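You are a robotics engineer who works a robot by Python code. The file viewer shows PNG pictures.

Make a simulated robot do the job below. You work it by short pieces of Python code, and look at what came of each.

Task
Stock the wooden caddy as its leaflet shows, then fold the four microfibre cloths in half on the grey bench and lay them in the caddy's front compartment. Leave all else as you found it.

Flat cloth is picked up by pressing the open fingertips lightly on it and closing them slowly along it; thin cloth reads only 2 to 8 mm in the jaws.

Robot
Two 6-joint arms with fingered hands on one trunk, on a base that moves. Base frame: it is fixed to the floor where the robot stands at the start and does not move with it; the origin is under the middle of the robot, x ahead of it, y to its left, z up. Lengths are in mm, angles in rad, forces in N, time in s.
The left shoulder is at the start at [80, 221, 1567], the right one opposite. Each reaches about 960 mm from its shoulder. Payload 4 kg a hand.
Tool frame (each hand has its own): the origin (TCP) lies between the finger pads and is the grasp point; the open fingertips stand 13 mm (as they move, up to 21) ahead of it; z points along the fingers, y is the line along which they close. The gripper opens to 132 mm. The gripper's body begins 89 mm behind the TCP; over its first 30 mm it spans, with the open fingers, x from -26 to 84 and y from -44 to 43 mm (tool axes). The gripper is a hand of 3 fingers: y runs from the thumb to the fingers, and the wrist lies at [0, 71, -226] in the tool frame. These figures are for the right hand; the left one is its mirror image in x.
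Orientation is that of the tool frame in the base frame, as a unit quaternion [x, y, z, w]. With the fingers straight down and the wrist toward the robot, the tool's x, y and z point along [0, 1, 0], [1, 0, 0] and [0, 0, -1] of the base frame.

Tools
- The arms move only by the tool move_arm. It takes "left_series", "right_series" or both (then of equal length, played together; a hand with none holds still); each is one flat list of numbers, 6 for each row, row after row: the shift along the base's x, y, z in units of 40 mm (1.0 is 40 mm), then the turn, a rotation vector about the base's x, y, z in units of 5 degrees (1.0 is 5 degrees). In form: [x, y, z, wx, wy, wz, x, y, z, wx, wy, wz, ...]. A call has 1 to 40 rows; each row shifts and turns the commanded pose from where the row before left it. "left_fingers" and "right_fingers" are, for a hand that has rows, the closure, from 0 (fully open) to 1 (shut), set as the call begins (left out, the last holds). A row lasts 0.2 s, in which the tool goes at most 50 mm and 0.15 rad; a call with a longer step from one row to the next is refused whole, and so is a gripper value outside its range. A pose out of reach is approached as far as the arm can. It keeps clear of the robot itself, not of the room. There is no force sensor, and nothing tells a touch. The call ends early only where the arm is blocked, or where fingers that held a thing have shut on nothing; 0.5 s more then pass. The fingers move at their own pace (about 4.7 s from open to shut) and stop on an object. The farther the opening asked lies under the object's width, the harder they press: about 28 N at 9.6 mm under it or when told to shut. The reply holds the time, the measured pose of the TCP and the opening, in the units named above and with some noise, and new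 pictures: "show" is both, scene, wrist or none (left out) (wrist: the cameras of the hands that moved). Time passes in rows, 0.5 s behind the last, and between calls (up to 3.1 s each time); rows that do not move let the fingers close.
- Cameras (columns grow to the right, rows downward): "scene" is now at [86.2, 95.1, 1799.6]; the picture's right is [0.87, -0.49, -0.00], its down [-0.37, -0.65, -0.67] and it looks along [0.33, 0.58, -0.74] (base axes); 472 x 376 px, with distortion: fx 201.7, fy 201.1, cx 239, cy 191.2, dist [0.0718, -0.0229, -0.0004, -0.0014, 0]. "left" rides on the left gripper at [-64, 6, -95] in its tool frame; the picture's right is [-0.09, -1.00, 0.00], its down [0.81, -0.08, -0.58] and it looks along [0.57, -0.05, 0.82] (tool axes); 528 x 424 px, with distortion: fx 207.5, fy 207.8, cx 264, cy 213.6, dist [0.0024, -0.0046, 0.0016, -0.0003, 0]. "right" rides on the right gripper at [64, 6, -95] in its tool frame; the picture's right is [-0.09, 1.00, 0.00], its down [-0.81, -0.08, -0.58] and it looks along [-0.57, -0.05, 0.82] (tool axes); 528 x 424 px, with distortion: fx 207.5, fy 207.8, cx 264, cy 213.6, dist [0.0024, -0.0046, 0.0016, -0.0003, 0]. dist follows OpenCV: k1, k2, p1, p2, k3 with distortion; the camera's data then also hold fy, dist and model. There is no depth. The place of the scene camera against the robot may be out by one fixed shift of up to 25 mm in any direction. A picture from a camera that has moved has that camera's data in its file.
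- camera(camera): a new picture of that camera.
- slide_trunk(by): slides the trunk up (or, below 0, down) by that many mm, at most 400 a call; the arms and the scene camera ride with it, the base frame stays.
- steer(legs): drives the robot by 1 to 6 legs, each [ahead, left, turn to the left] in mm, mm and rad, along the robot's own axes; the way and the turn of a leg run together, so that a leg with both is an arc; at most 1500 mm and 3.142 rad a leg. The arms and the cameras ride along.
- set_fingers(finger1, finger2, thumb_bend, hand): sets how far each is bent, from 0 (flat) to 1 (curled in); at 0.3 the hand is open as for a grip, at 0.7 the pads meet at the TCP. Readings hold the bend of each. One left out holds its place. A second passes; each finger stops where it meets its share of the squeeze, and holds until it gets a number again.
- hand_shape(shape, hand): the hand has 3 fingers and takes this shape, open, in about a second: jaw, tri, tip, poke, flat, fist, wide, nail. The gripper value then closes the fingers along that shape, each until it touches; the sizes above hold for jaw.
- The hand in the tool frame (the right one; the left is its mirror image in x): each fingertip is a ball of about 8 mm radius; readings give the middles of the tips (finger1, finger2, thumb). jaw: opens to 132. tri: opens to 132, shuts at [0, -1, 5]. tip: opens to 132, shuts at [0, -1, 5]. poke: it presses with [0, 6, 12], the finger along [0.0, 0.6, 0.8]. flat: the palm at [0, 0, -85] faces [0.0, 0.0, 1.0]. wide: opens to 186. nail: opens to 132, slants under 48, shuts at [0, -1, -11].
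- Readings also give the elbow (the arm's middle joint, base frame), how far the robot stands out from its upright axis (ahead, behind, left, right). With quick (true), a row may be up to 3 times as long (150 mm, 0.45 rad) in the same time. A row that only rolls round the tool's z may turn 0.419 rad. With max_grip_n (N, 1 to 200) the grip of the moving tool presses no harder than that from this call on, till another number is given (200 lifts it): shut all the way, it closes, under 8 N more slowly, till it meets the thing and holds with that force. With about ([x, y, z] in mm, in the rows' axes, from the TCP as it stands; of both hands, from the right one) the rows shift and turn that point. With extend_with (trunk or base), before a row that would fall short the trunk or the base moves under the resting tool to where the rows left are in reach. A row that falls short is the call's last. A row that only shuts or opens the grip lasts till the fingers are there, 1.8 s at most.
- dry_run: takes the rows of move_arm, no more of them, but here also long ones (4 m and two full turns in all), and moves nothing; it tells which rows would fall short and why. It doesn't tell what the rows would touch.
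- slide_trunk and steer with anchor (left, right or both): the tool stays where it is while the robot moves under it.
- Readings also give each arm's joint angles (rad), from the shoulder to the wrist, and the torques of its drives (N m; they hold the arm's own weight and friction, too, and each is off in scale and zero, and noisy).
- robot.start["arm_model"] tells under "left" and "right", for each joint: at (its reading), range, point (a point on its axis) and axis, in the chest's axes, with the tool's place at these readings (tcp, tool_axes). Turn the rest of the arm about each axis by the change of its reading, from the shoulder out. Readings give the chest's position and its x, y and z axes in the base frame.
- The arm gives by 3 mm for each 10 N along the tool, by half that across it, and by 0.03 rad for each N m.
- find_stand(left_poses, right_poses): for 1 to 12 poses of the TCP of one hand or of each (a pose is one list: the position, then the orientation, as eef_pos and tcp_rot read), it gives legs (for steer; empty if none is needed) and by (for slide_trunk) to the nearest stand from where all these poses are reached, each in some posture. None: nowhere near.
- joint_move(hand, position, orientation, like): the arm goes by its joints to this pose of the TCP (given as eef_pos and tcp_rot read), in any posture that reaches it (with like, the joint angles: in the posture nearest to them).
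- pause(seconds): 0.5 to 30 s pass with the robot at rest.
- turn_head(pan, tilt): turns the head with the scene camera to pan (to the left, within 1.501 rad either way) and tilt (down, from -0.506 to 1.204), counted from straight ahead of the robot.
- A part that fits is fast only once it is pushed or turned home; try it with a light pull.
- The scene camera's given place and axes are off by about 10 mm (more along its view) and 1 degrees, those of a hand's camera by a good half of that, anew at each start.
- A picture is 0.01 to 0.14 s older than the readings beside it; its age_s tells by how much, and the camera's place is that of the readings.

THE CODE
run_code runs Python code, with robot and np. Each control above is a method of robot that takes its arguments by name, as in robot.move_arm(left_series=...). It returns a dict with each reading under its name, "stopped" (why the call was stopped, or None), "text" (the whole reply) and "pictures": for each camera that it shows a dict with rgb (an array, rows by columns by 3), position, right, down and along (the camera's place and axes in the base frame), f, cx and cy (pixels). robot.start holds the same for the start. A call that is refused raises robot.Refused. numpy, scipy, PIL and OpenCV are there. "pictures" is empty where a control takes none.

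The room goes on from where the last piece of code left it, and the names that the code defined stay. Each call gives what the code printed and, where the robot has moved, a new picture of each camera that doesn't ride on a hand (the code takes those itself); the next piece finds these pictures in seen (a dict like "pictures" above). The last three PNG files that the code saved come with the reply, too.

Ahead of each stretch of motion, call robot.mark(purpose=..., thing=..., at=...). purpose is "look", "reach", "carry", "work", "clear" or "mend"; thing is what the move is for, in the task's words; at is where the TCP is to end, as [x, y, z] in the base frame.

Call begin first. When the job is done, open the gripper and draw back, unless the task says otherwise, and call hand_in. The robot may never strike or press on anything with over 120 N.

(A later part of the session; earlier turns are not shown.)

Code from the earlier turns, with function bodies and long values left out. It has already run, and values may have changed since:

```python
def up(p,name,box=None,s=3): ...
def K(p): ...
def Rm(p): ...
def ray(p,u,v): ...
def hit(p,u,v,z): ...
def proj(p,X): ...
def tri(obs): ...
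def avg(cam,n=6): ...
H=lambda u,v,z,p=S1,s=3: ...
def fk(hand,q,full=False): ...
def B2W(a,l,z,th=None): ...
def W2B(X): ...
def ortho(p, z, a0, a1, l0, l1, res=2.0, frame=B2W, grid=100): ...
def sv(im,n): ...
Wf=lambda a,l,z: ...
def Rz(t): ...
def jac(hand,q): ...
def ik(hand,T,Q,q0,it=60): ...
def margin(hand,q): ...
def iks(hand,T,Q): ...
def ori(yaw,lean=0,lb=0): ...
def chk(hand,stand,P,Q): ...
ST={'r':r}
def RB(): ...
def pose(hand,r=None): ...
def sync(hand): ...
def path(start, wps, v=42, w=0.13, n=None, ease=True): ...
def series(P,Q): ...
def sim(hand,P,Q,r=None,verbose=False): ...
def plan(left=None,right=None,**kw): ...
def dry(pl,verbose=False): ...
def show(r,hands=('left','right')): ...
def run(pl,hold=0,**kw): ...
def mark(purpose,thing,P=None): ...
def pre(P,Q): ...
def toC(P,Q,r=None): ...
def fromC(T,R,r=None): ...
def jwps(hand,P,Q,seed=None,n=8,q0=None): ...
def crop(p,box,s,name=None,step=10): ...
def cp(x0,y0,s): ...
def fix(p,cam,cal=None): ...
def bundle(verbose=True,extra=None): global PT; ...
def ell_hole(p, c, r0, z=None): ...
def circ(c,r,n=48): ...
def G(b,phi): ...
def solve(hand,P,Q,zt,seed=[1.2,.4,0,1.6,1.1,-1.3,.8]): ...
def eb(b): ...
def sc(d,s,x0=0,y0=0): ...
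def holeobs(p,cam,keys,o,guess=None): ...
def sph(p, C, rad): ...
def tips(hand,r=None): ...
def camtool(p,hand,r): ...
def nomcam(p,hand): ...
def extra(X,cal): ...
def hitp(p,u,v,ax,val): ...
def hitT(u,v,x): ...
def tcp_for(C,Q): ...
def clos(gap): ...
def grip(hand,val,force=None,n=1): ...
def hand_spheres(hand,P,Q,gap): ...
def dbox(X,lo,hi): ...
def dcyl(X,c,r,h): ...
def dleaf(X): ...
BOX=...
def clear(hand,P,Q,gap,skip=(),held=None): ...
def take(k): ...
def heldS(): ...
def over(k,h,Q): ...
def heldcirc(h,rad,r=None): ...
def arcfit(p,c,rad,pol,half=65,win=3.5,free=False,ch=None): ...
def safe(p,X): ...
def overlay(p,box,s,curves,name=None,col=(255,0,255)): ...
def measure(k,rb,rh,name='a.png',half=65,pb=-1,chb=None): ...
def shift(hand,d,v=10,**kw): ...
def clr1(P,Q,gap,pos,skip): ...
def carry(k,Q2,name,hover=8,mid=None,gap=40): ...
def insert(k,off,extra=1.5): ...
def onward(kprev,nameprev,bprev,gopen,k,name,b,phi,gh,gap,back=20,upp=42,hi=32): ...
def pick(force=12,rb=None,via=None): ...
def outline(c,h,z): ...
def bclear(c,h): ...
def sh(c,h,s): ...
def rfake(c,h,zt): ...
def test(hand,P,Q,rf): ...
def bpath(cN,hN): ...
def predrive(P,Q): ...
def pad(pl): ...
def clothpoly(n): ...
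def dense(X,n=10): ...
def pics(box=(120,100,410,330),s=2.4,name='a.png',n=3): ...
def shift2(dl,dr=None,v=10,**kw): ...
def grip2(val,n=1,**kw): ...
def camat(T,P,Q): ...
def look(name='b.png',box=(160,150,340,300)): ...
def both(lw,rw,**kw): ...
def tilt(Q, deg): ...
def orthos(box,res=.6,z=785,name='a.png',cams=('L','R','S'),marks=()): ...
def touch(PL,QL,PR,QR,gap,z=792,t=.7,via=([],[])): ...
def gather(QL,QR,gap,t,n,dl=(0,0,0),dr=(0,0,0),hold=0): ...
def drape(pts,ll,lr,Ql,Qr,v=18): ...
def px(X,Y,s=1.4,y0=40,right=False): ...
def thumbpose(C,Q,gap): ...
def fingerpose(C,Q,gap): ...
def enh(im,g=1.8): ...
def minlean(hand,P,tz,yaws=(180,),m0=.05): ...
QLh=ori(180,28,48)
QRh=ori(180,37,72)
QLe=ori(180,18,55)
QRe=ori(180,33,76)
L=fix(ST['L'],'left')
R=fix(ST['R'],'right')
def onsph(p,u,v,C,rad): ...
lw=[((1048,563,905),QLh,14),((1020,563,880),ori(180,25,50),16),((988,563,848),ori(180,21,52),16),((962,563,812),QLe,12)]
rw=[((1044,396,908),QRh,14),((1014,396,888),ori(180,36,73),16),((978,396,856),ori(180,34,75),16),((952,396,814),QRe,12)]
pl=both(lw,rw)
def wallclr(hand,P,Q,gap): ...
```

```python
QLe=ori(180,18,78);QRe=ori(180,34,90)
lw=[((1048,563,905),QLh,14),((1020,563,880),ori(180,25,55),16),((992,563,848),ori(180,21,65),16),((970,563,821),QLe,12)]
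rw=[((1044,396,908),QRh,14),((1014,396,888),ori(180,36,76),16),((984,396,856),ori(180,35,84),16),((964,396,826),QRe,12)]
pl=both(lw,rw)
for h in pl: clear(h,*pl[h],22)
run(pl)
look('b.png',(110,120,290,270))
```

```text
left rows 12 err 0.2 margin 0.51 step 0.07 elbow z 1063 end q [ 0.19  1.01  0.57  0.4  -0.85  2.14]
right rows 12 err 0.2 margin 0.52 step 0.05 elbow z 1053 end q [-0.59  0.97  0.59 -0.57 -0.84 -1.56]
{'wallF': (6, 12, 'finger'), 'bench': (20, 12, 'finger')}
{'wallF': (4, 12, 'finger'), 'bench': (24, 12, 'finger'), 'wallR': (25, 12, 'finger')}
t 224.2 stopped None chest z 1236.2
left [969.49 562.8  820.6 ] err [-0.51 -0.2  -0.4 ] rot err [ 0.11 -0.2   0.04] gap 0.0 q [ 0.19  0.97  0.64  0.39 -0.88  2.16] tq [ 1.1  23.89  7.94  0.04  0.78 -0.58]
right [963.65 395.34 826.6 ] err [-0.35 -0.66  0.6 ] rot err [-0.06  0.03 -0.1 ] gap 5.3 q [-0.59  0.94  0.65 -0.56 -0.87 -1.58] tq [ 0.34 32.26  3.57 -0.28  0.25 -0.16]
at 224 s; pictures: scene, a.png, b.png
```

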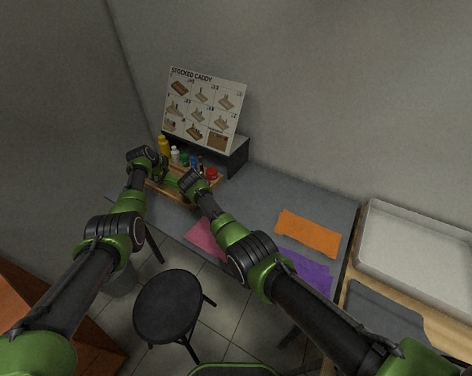

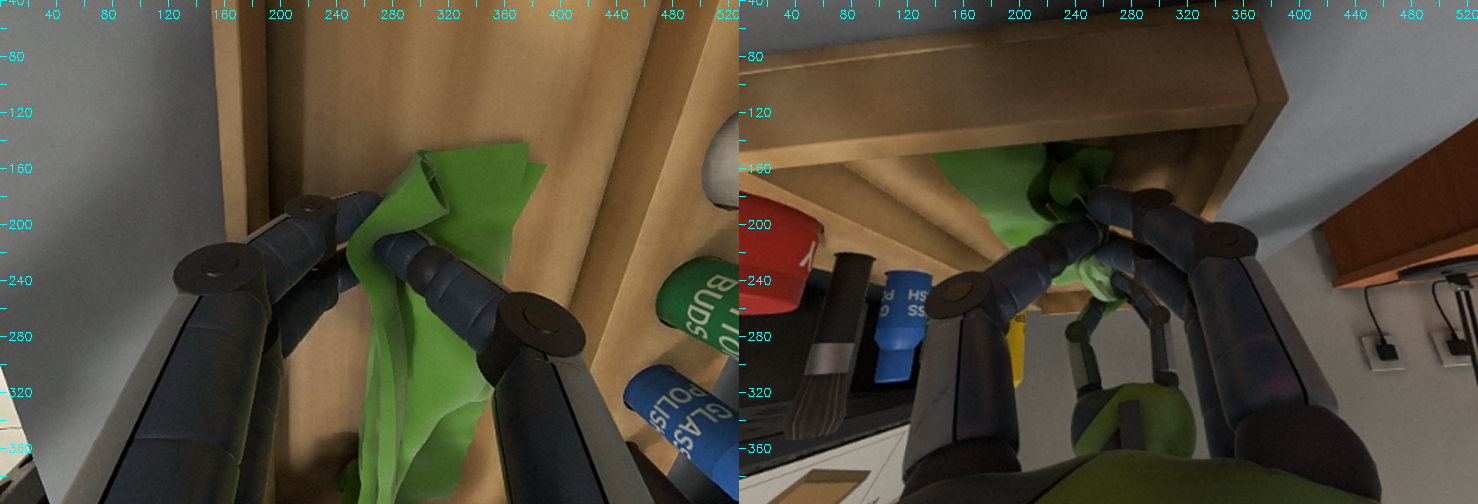

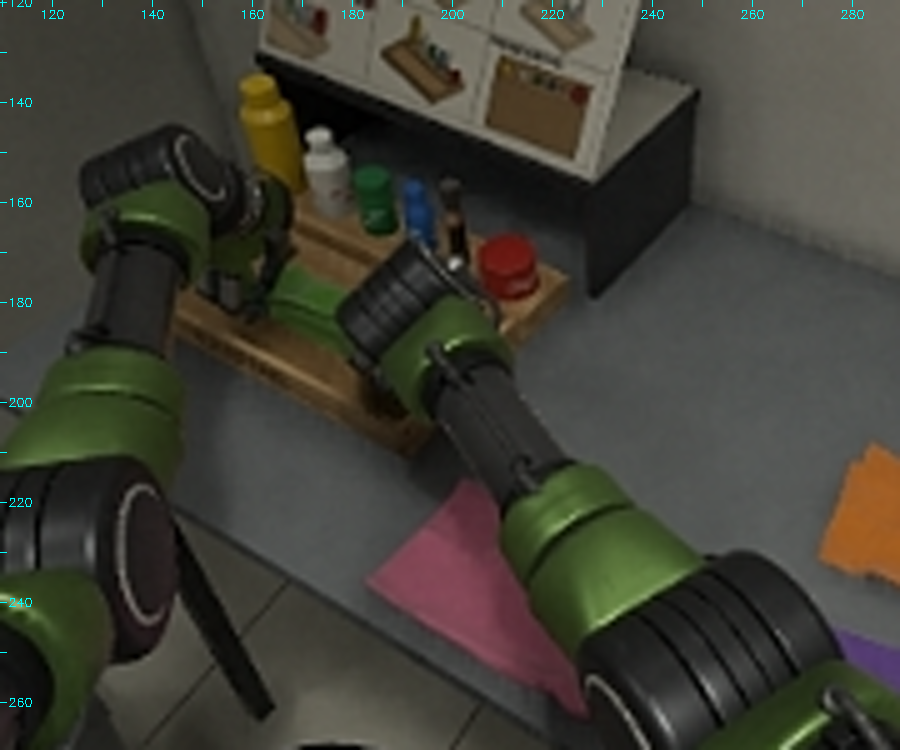

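```python
lw=[((962,563,827),QLe,5),((950,563,839),QLe,9),((932,550,862),ori(180,15,78),16),((915,500,895),ori(180,10,78),26)]
rw=[((958,396,832),QRe,5),((948,396,843),QRe,9),((932,383,866),ori(180,31,90),16),((912,325,895),ori(180,22,90),26)]
pl=both(lw,rw)
for h in pl: clear(h,*pl[h],30)
print(np.round(pl['left'][0]))
mark('clear','green microfibre cloth',(915,500,895))
run(pl,left_fingers=clos(36),right_fingers=clos(36))
look('b.png',(110,120,290,270))
orthos((890,1130,320,730),res=.5,z=793,name='c.png')
```

```text
left rows 10 err 0.2 margin 0.53 step 0.11 elbow z 1002 end q [ 0.21  0.8   1.21  0.38 -1.36  2.38]
right rows 10 err 0.1 margin 0.55 step 0.11 elbow z 1003 end q [-0.65  0.8   1.18 -0.52 -1.39 -1.88]
{'wallF': (2, 4, 'finger'), 'bench': (20, 0, 'finger')}
{'wallF': (2, 3, 'finger'), 'bench': (24, 0, 'finger'), 'wallR': (25, 0, 'finger')}
[[970. 563. 821.]
 [969. 563. 822.]
 [965. 563. 825.]
 [960. 563. 828.]
 [955. 563. 834.]
 [948. 563. 841.]
 [939. 558. 852.]
 [931. 549. 863.]
 [924. 534. 875.]
 [918. 513. 888.]
 [915. 500. 895.]]
t 227.8 stopped None chest z 1236.2
left [914.92 499.72 894.6 ] err [-0.08 -0.28 -0.4 ] rot err [-0.06 -0.19  0.  ] gap 37.1 q [ 0.2   0.79  1.24  0.38 -1.37  2.39] tq [ 0.07 20.73  7.82  0.27  0.41 -0.4 ]
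right [912.1  324.64 895.4 ] err [ 0.1  -0.36  0.4 ] rot err [-0.23 -0.18 -0.1 ] gap 35.5 q [-0.65  0.79  1.2  -0.52 -1.4  -1.89] tq [-0.94 29.34  3.27 -0.21  0.58  0.03]
at 228 s; pictures: scene, a.png, b.png, c.png
```

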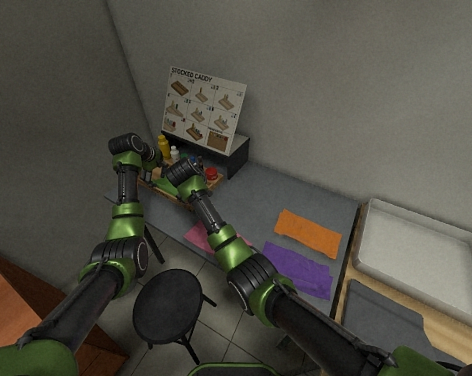

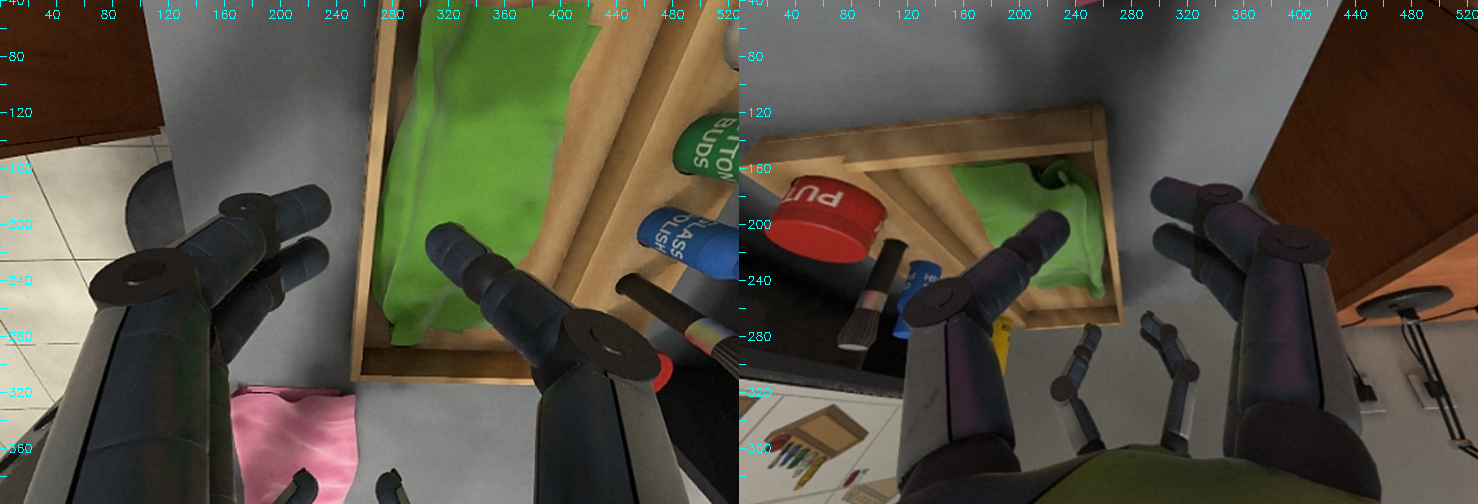

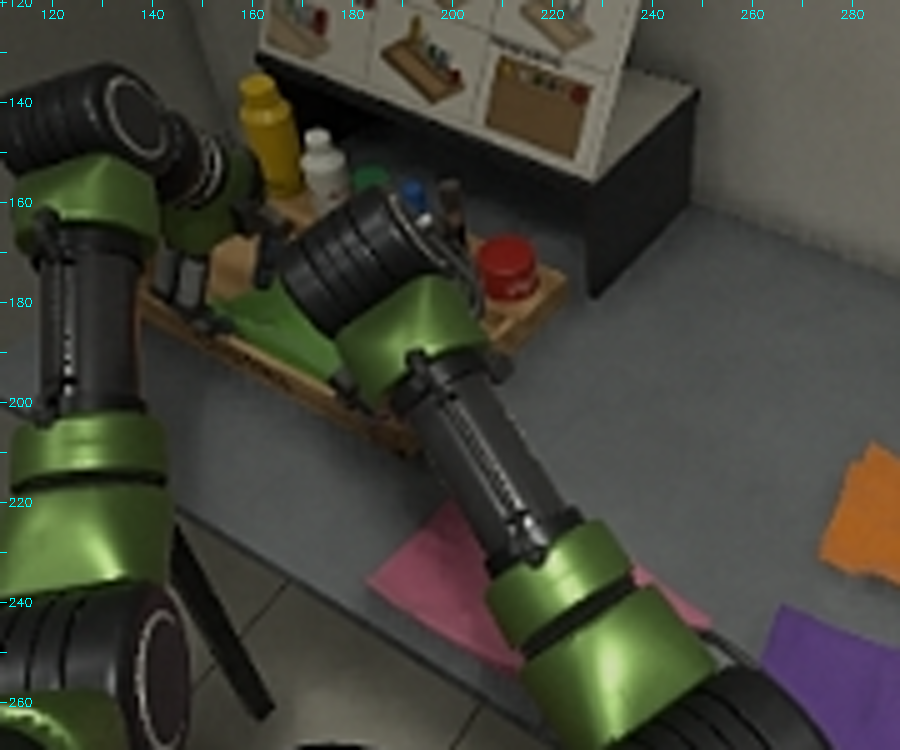

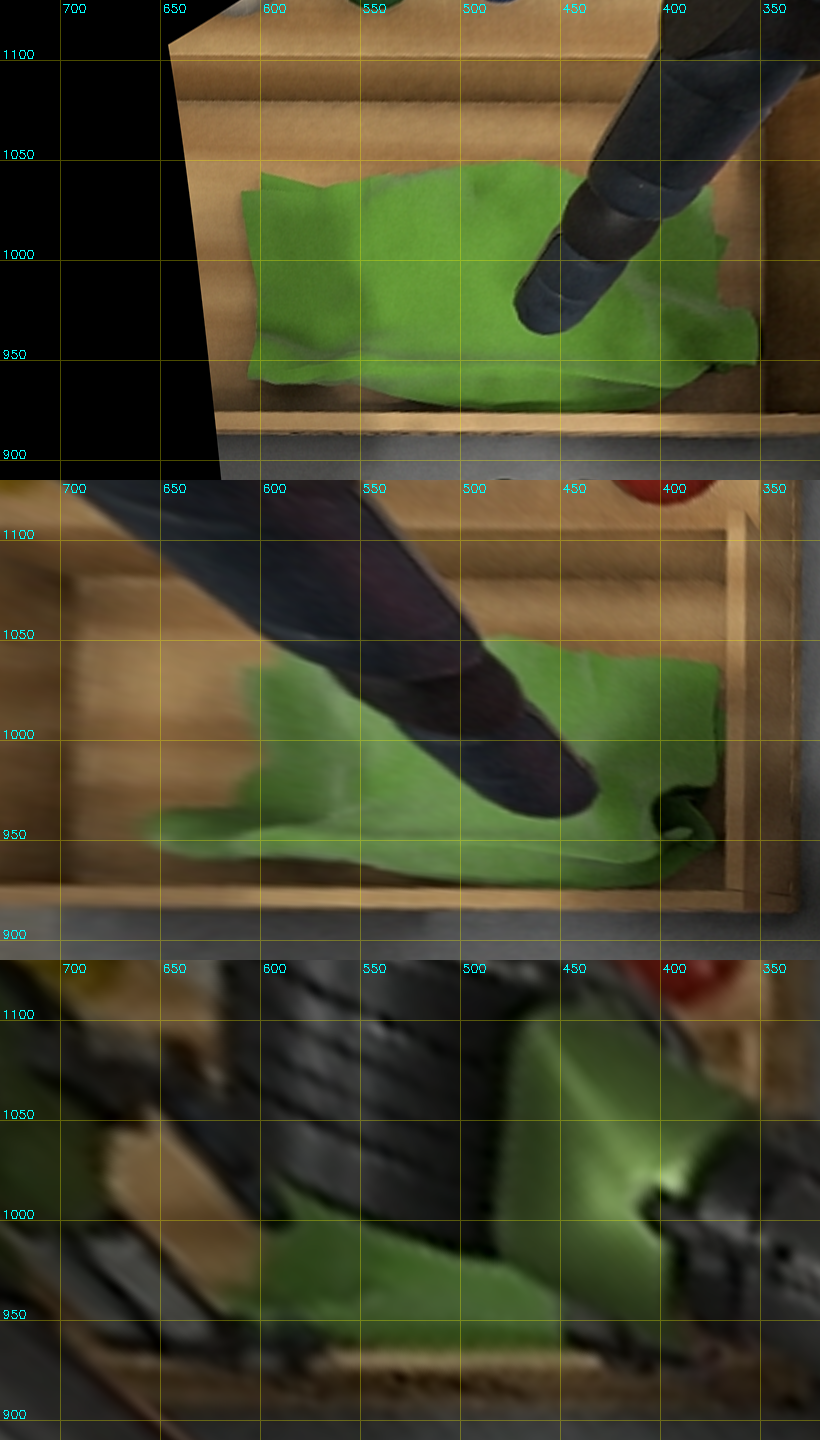

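```python
lw=[((860,380,890),ori(180,4,78),40),((815,262,858),ori(180),32),((810,246,836),ori(180),16)]
rw=[((858,200,890),ori(180,10,90),40),((815,84,858),ori(180),32),((810,68,836),ori(180),16)]
pl=both(lw,rw)
for h in pl: clear(h,*pl[h],40)
mark('reach','pink microfibre cloth',(808,246,795))
run(pl,left_fingers=clos(38),right_fingers=clos(38))
look('b.png',(160,170,340,320))
orthos((760,960,0,320),res=.4,z=786,name='c.png',cams=('L','R'))
```

```text
left rows 11 err 0.1 margin 0.26 step 0.15 elbow z 880 end q [-0.02  0.23  2.01  0.32 -1.61  2.74]
right rows 11 err 0.1 margin 0.10 step 0.14 elbow z 884 end q [-0.71  0.26  1.96 -0.7  -1.88 -2.23]
{}
{}
t 231.0 stopped None chest z 1236.2
left [809.68 245.28 836.6 ] err [-0.32 -0.72  0.6 ] rot err [ 0.06 -0.1   0.02] gap 38.2 q [-0.02  0.23  2.02  0.32 -1.61  2.75] tq [ 0.34 10.95  6.81  0.23  0.38 -0.34]
right [809.75  67.09 836.8 ] err [-0.25 -0.91  0.8 ] rot err [-0.16  0.03 -0.08] gap 35.8 q [-0.72  0.26  1.98 -0.7  -1.89 -2.23] tq [-0.87 17.03  2.31 -0.19  0.32 -0.08]
at 231 s; pictures: scene, a.png, b.png, c.png
```

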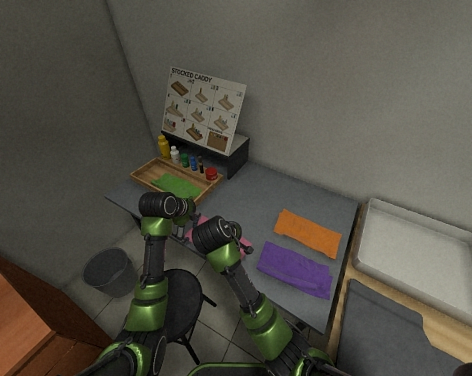

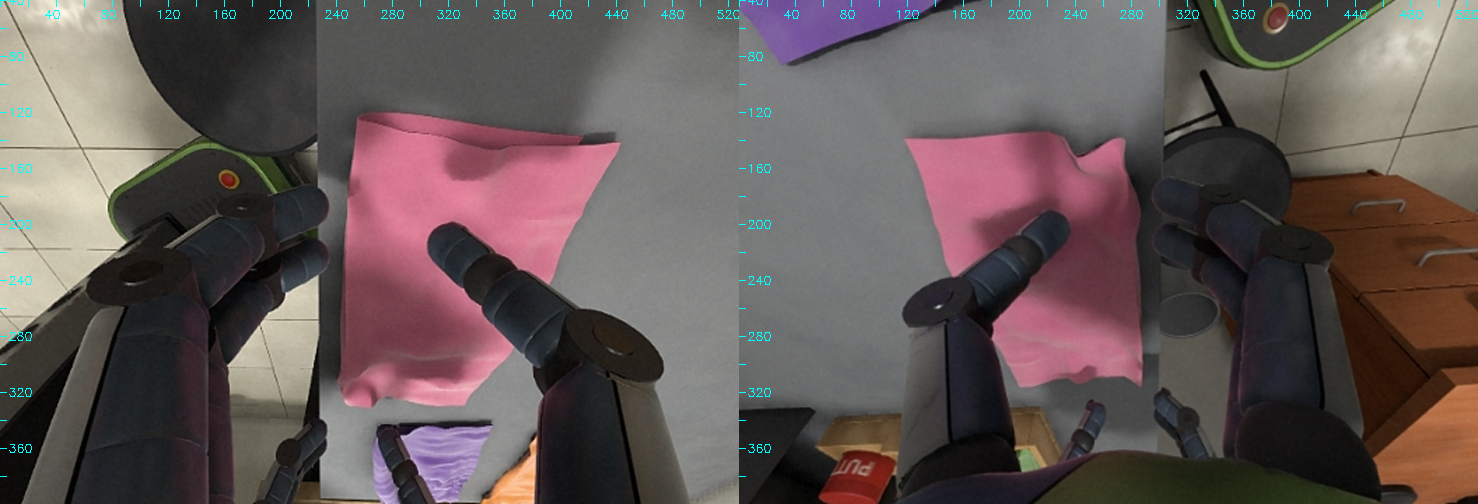

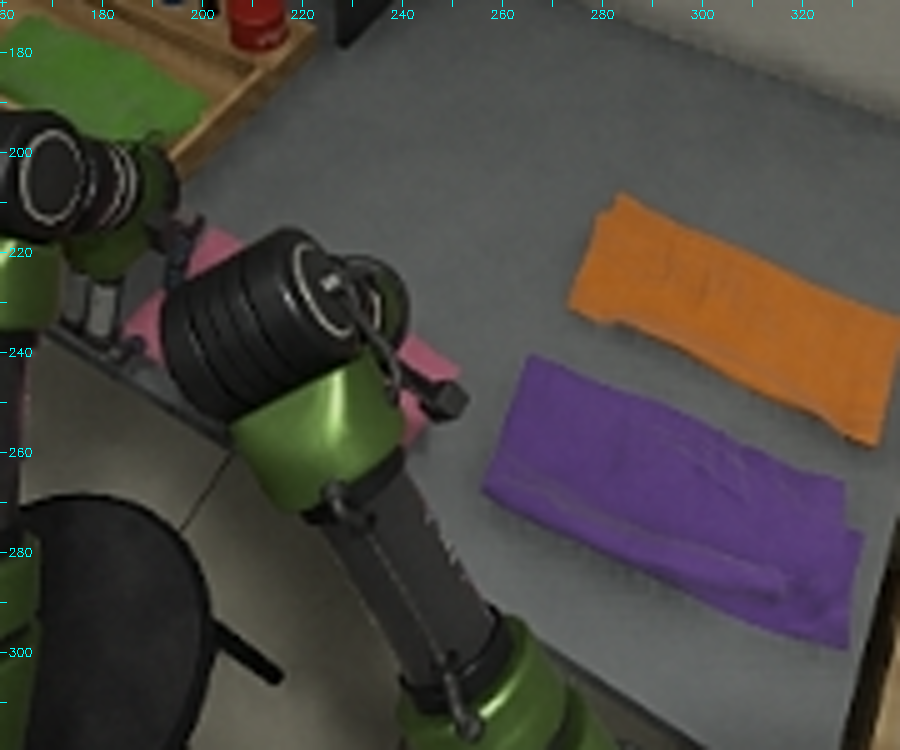

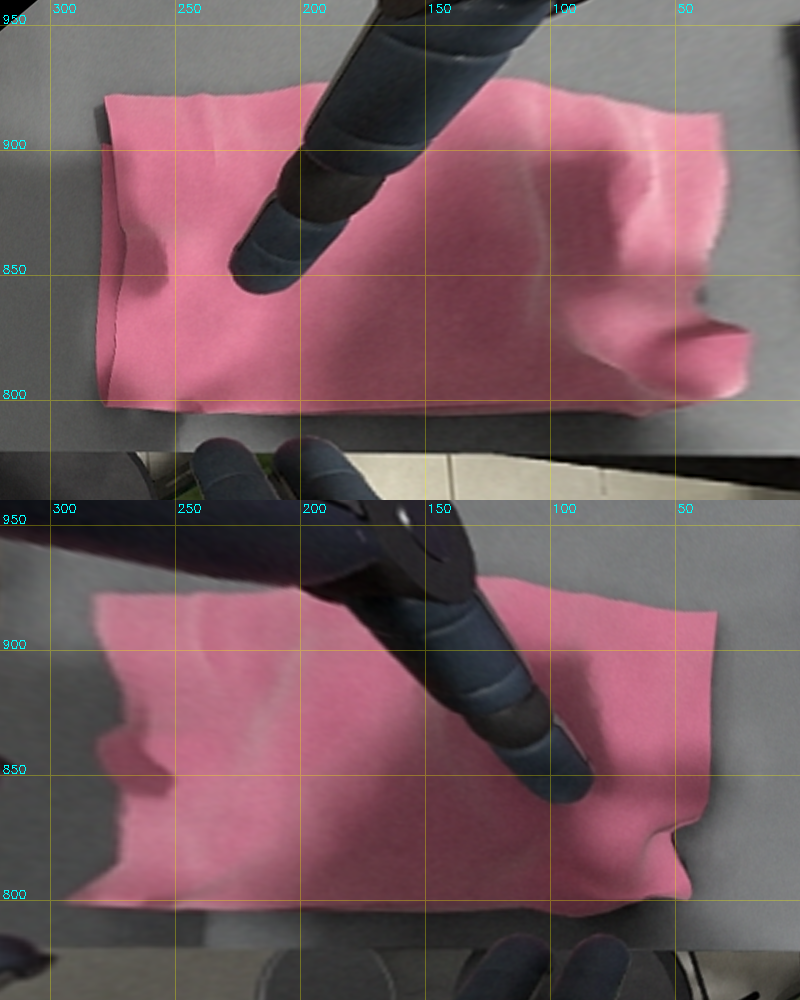

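```python
Q=tilt(ori(180),.7)
PL=np.array([812,246,793.6]);PR=np.array([812,70,793.8])
pl=both([(PL+[0,0,14],Q,14),(PL,Q,6)],[(PR+[0,0,14],Q,14),(PR,Q,6)])
run(pl,left_fingers=clos(42),right_fingers=clos(42),max_grip_n=200)
print(tips('left').round(1),tips('right').round(1))
pics()
```

```text
left rows 6 err 0.1 margin 0.26 step 0.03 elbow z 875 end q [-0.02  0.19  1.93  0.32 -1.5   2.71]
right rows 6 err 0.1 margin 0.13 step 0.03 elbow z 879 end q [-0.71  0.22  1.88 -0.66 -1.79 -2.15]
t 232.4 stopped None chest z 1236.3
left [811.52 245.25 795.6 ] err [-0.48 -0.75  2.  ] rot err [0.01 0.13 0.02] gap 42.2 q [-0.03  0.18  1.94  0.31 -1.51  2.71] tq [ 0.56  9.    6.25  0.19  0.21 -0.39]
right [811.51  69.37 796.1 ] err [-0.49 -0.63  2.3 ] rot err [ 0.13 -0.07 -0.24] gap 41.3 q [-0.71  0.21  1.9  -0.67 -1.8  -2.15] tq [-1.44 14.55  2.29  0.1   0.19  0.06]
[[782.9 257.1 791.3]
 [782.7 233.3 791. ]
 [842.2 245.3 791.4]] [[782.8  57.2 790.6]
 [782.6  82.1 791.4]
 [841.3  68.6 792.4]]
at 232 s; pictures: scene, a.png
```

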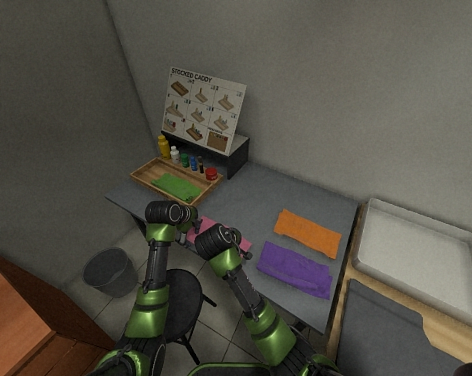

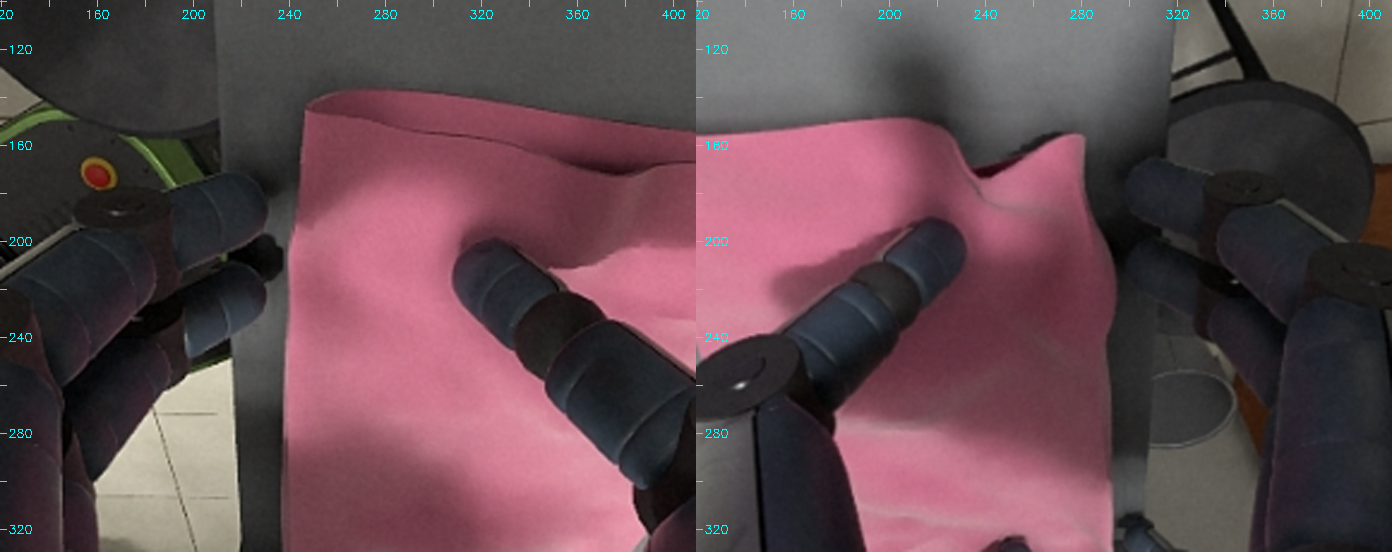

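```python
grip2(1.0,max_grip_n=200)
pics()
```

```text
t 235.1 stopped None chest z 1236.1
left [810.63 244.98 794.9 ] err [-1.37 -1.02  1.3 ] rot err [-0.03 -0.03  0.02] gap 1.9 q [-0.03  0.18  1.94  0.32 -1.51  2.71] tq [ 0.12  9.74  6.14 -0.04  0.52 -0.41]
right [811.35  69.77 794.5 ] err [-0.65 -0.23  0.7 ] rot err [ 0.13 -0.07 -0.08] gap 3.4 q [-0.71  0.21  1.9  -0.67 -1.8  -2.15] tq [-1.04 15.39  2.87 -0.18  0.08 -0.18]
[[-11.9, 0.4, 4.1], [11.8, 1.1, 4.6], [0.1, -10.3, 1.8]] [[12.1, -1.3, 5.1], [-11.7, 0.1, 2.6], [-0.3, -14.2, 2.1]]
at 235 s; pictures: scene, a.png
```

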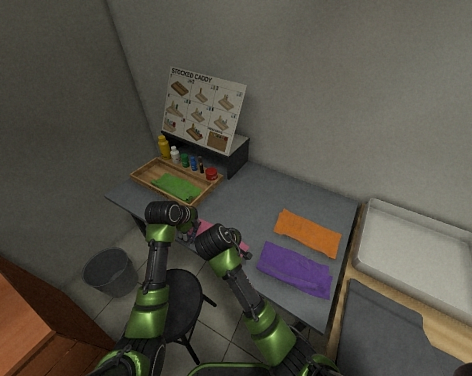

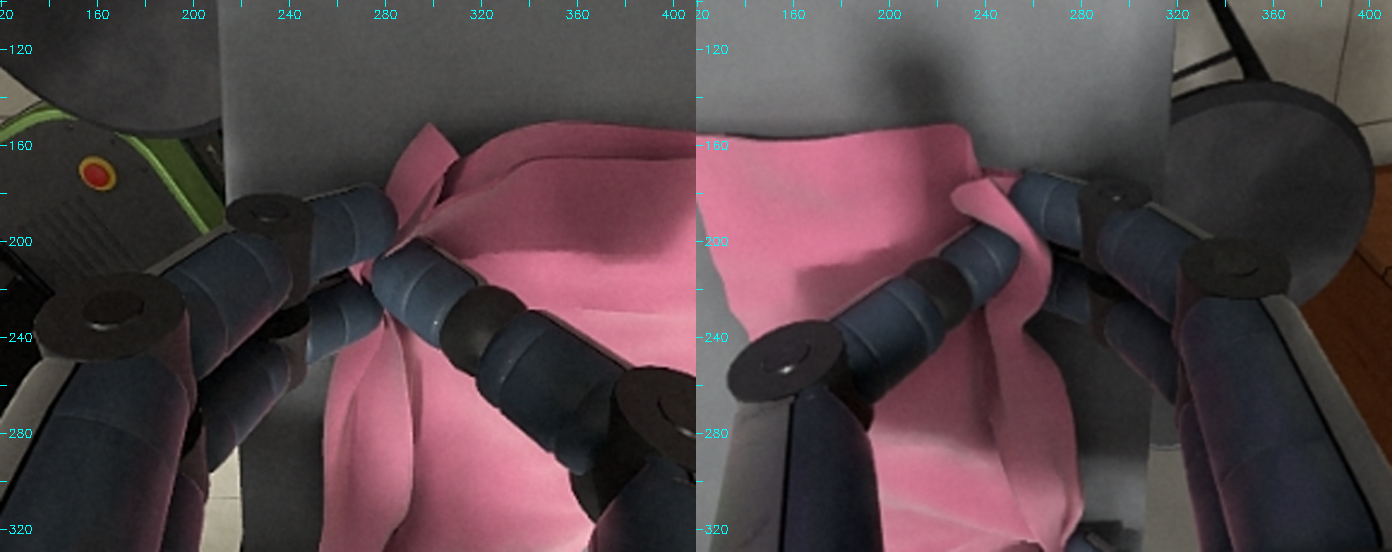

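```python
ST['L']=avg('left',8);ST['R']=avg('right',8)
sv(np.hstack([enh(crop(ST['L'],(235,140,345,270),7),1.4),enh(crop(ST['R'],(215,280,325,410),7),1.4)]),'a.png')
```

```text
at 235 s; pictures: a.png
```

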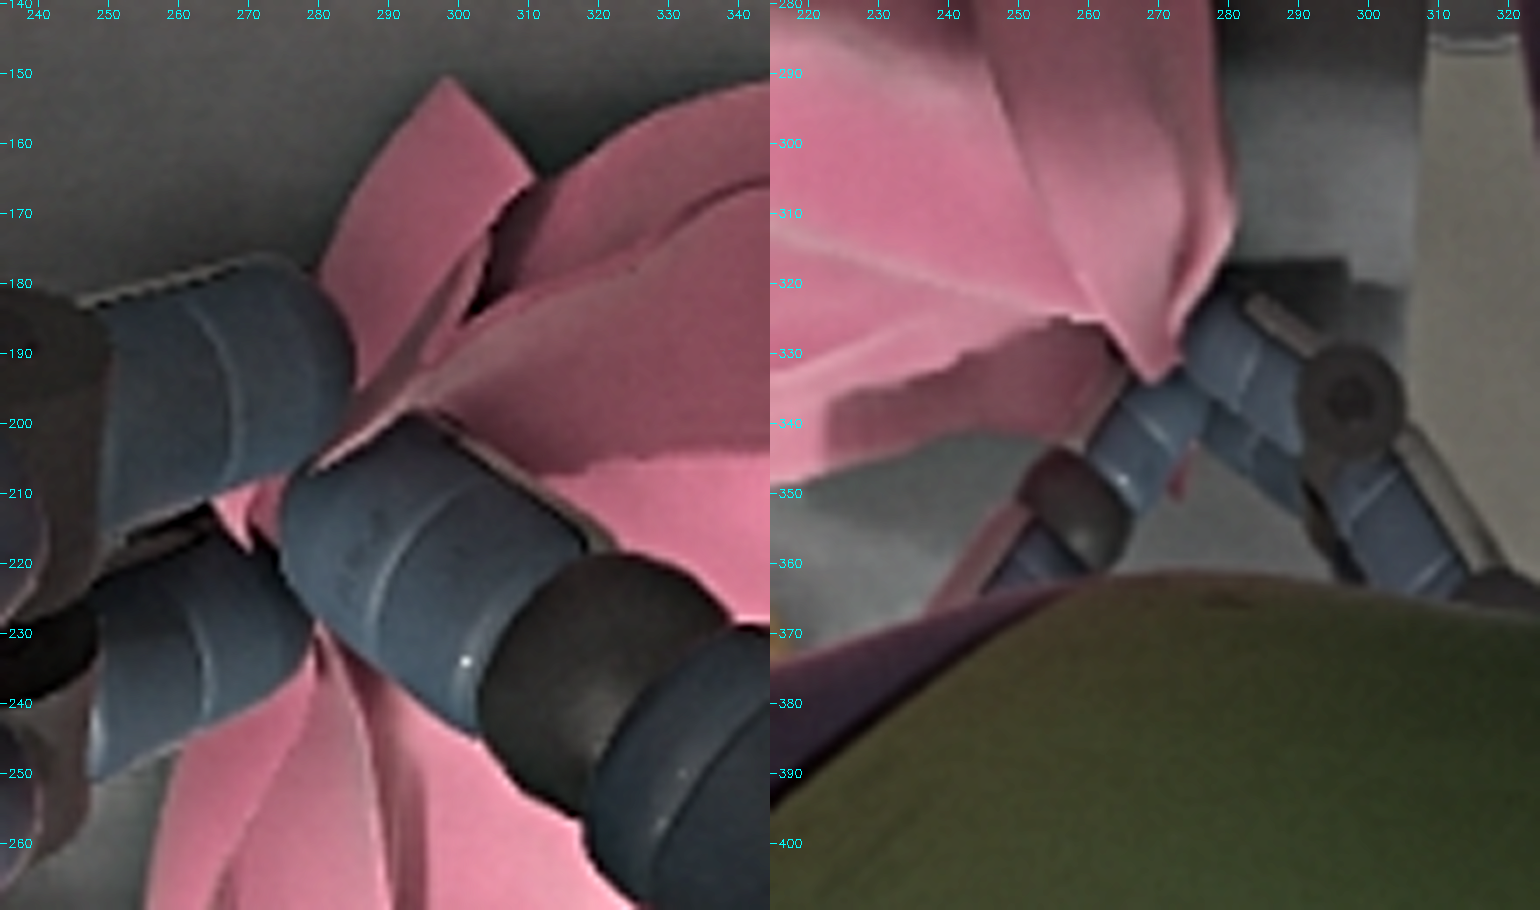

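```python
Q=ori(180)
pl=both([((814,245,812),Q,8),((826,243,850),Q,11)],[((814,70,812),Q,8),((825,71,850),Q,11)])
mark('carry','pink microfibre cloth',(968,570,828))
run(pl)
def tipd():
    for h in('left','right'):
        t=np.array(ST['r'][h+'_fingertips']); print(h,t.tolist(),np.linalg.norm(t[:2]-t[2],axis=1).round(1))
tipd()
pics()
```

```text
left rows 7 err 0.2 margin 0.24 step 0.02 elbow z 876 end q [-0.04  0.28  1.98  0.31 -1.62  2.77]
right rows 7 err 0.2 margin 0.12 step 0.02 elbow z 879 end q [-0.68  0.3   1.95 -0.69 -1.89 -2.27]
t 237.7 stopped None chest z 1236.2
left [825.71 242.79 849.7 ] err [-0.29 -0.21 -0.3 ] rot err [0.07 0.32 0.02] gap 1.9 q [-0.05  0.28  1.99  0.3  -1.63  2.77] tq [ 0.65 11.95  6.68  0.25  0.48 -0.39]
right [824.52  70.7  850.4 ] err [-0.48 -0.3   0.4 ] rot err [-0.1  -0.06 -0.08] gap 3.5 q [-0.69  0.3   1.97 -0.69 -1.9  -2.27] tq [-1.05 18.03  2.62 -0.25  0.24 -0.01]
left [[-11.9, 0.4, 4.1], [11.8, 1.1, 4.6], [0.1, -10.3, 1.8]] [16.2 16.6]
right [[11.6, -0.9, 3.1], [-11.7, 0.1, 2.6], [-0.3, -14.2, 2.1]] [17.9 18.3]
at 238 s; pictures: scene, a.png
```

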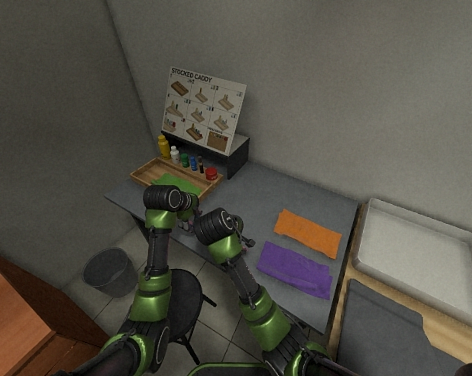

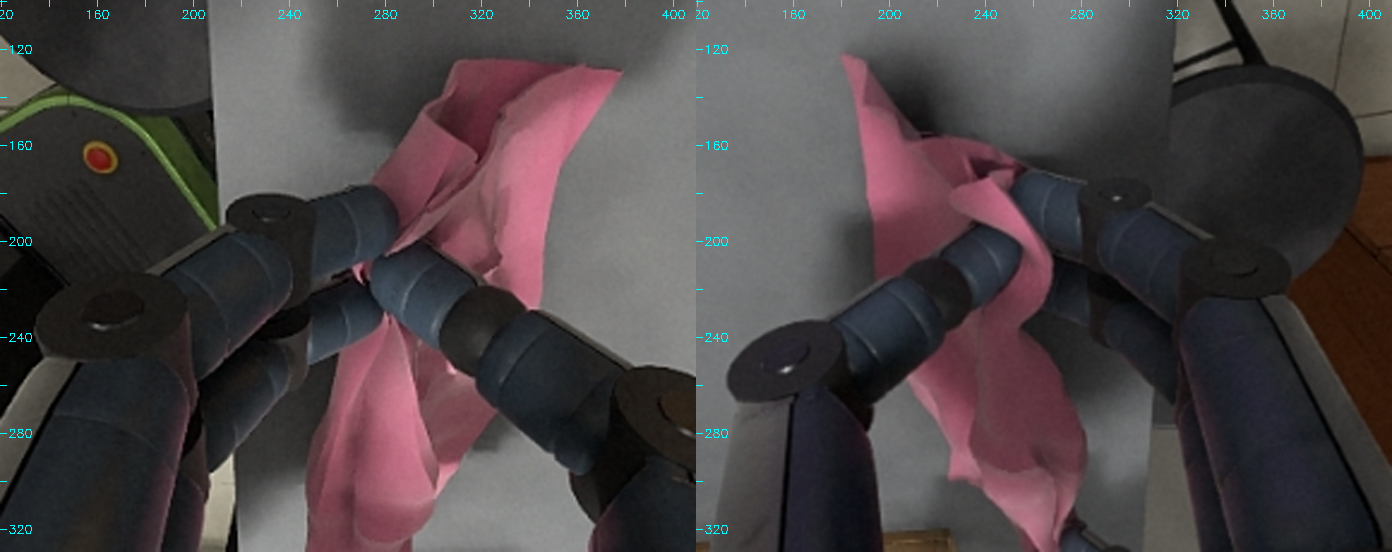

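```python
QLh=ori(180,29,48);QRh=ori(180,39,72)
lw=[((858,248,908),ori(180,2,48),16),((915,296,946),ori(180,8,48),26),((1015,480,950),ori(180,22,48),36),((1048,578,938),QLh,28)]
rw=[((856,76,908),ori(180,3,72),16),((912,124,946),ori(180,10,72),26),((1011,308,950),ori(180,29,72),36),((1044,406,938),QRh,28)]
pl=both(lw,rw)
for h in pl: clear(h,*pl[h],4)
d=np.linalg.norm(pl['left'][0]-pl['right'][0],axis=1);print(d.round())
assert d.max()<175
run(pl); tipd()
look('b.png',(110,120,290,270))
```

```text
left rows 18 err 0.2 margin 0.20 step 0.19 elbow z 887 end q [ 0.18  1.16  0.5   0.63 -0.71  2.  ]
right rows 18 err 0.2 margin 0.08 step 0.19 elbow z 890 end q [-0.55  1.11  0.57 -0.74 -0.82 -1.54]
{}
{}
[172. 172. 172. 172. 172. 172. 172. 172. 171. 171. 171. 171. 171. 171. 172. 172. 172. 172. 172.]
t 242.2 stopped None chest z 1236.2
left [1048.52  578.82  937.3 ] err [ 0.52  0.82 -0.7 ] rot err [-0.11 -0.04 -0.34] gap 2.2 q [ 0.18  1.12  0.59  0.61 -0.75  2.04] tq [ 3.55 24.18  8.49 -0.57  1.34 -0.84]
right [1043.35  408.36  938.1 ] err [-0.65  2.36  0.1 ] rot err [-0.18  0.03  0.13] gap 3.5 q [-0.55  1.08  0.63 -0.72 -0.85 -1.57] tq [ 0.5  33.56  3.6  -0.54 -0.22 -0.24]
left [[-11.9, 0.4, 4.1], [11.8, 1.1, 4.6], [0.1, -10.3, 1.8]] [16.2 16.6]
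right [[11.6, -0.9, 3.1], [-12.0, 0.1, 5.0], [-0.3, -14.2, 2.1]] [17.9 18.7]
at 242 s; pictures: scene, a.png, b.png
```

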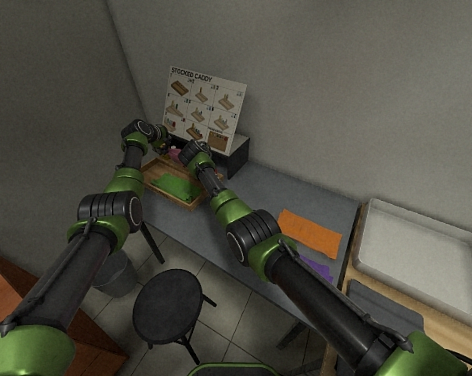

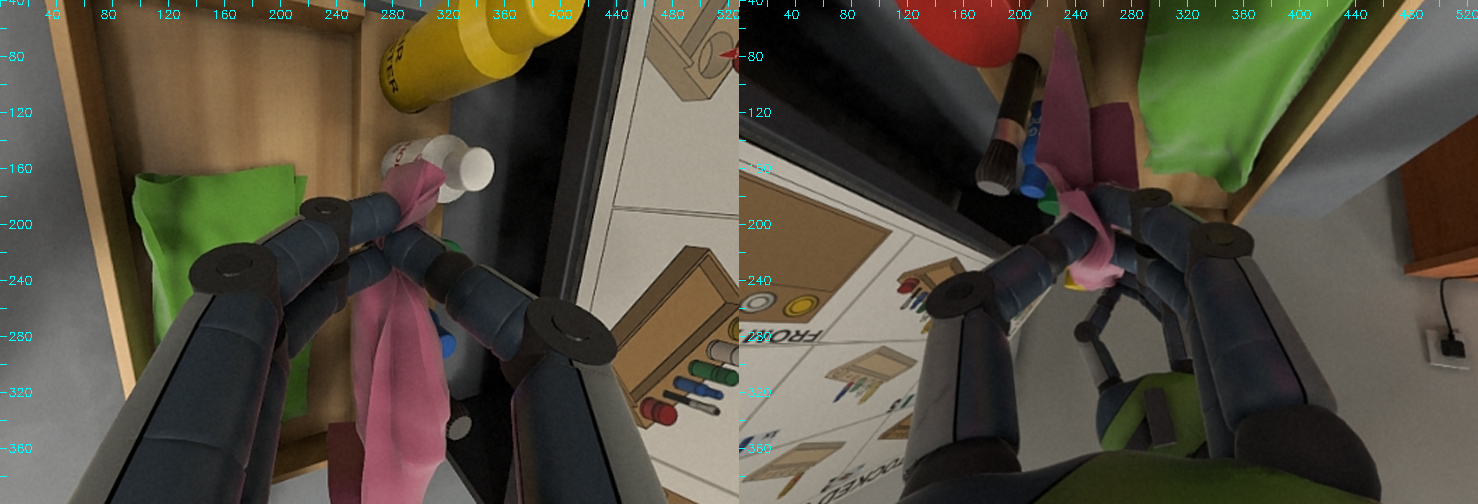

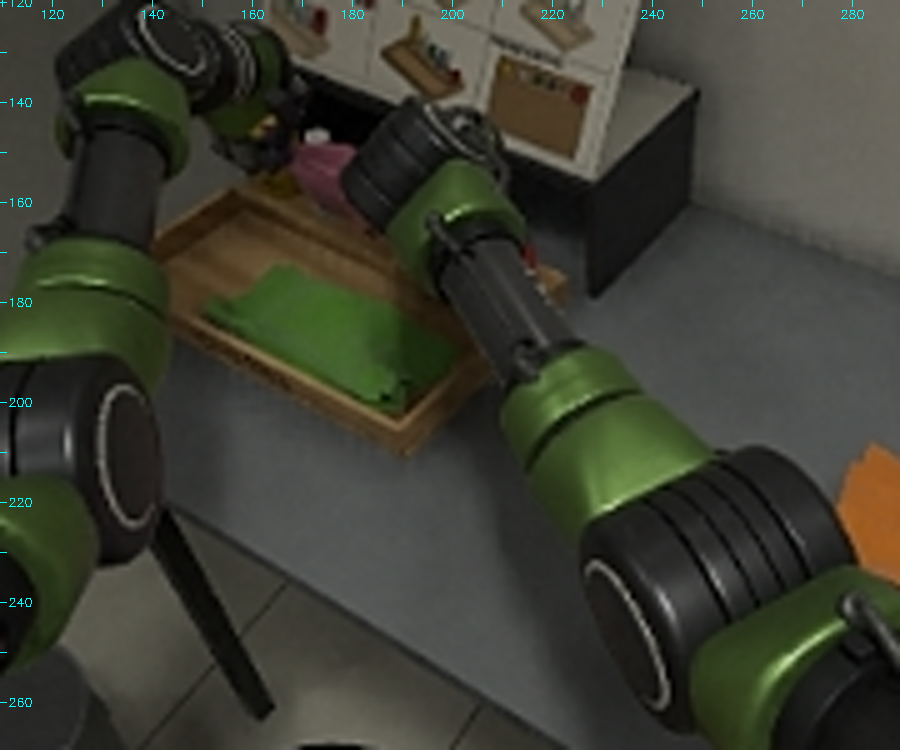

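```python
L=fix(ST['L'],'left');R=fix(ST['R'],'right');S=fix(ST['S'],'scene')
X,res=tri([(R,278,112),(L,235,342)]);print(W2B(X),res)
print([onsph(R,228,58,(1051,410,935),r) for r in(85,100,115)])
sv(np.hstack([crop(ST['L'],(200,130,360,424),3.2),crop(ST['R'],(180,30,340,324),3.2)]),'a.png')
```

```text
[1045.89  421.91  858.08] [0.54 0.54]
[array([1073.,  378.,  859.]), array([1081.,  391.,  841.]), array([1087.,  403.,  826.])]
at 242 s; pictures: a.png
```

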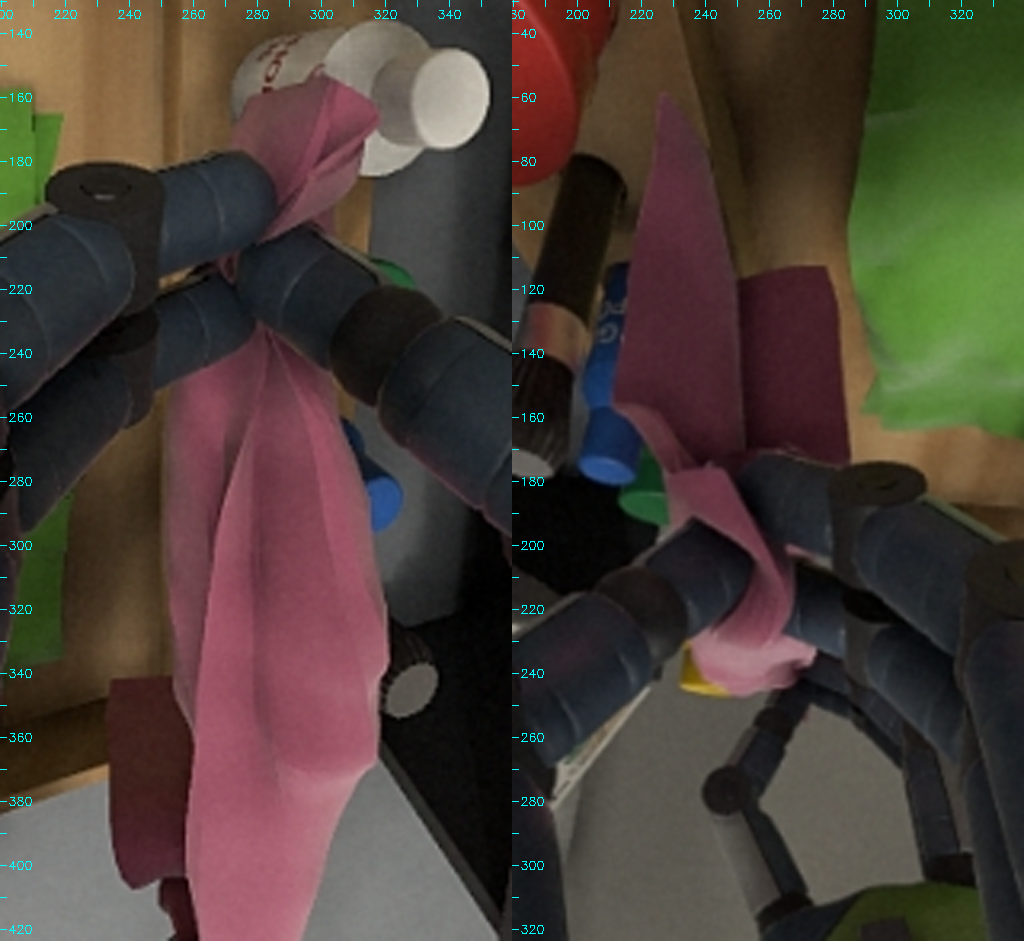

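```python
QLe=ori(180,21,72);QRe=ori(180,36,88)
lw=[((1050,575,900),QLh,14),((1024,575,873),ori(180,26,55),16),((996,575,846),ori(180,23,65),16),((976,575,822),QLe,12)]
rw=[((1047,408,900),QRh,14),((1020,408,874),ori(180,38,76),16),((992,408,848),ori(180,37,84),16),((972,408,826),QRe,12)]
pl=both(lw,rw)
for h in pl: clear(h,*pl[h],22)
run(pl); tipd()
look('b.png',(110,120,290,270))
```

```text
left rows 12 err 0.2 margin 0.31 step 0.08 elbow z 1068 end q [ 0.2   1.01  0.55  0.45 -0.78  2.08]
right rows 12 err 0.2 margin 0.31 step 0.08 elbow z 1077 end q [-0.59  1.04  0.43 -0.65 -0.74 -1.46]
{'wallF': (10, 12, 'finger'), 'bench': (20, 12, 'finger'), 'whi': (32, 4, 'finger')}
{'wallF': (9, 12, 'finger'), 'bench': (23, 12, 'finger'), 'wallR': (33, 12, 'finger')}
t 245.1 stopped None chest z 1236.2
left [975.91 575.82 820.7 ] err [-0.09  0.82 -1.3 ] rot err [-0.06 -0.15  0.03] gap 2.2 q [ 0.2   0.99  0.6   0.44 -0.8   2.09] tq [ 1.29 23.39  7.67 -0.14  0.72 -0.53]
right [971.91 409.31 824.8 ] err [-0.09  1.31 -1.2 ] rot err [-0.04 -0.26  0.01] gap 3.5 q [-0.59  1.02  0.48 -0.64 -0.76 -1.47] tq [-0.84 34.22  3.51 -0.36  0.18  0.02]
left [[-11.9, 0.4, 4.1], [11.8, 1.1, 4.6], [0.1, -10.3, 1.8]] [16.2 16.6]
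right [[11.6, -0.9, 3.1], [-12.0, 0.1, 5.0], [-0.3, -14.2, 2.1]] [17.9 18.7]
at 245 s; pictures: scene, a.png, b.png
```

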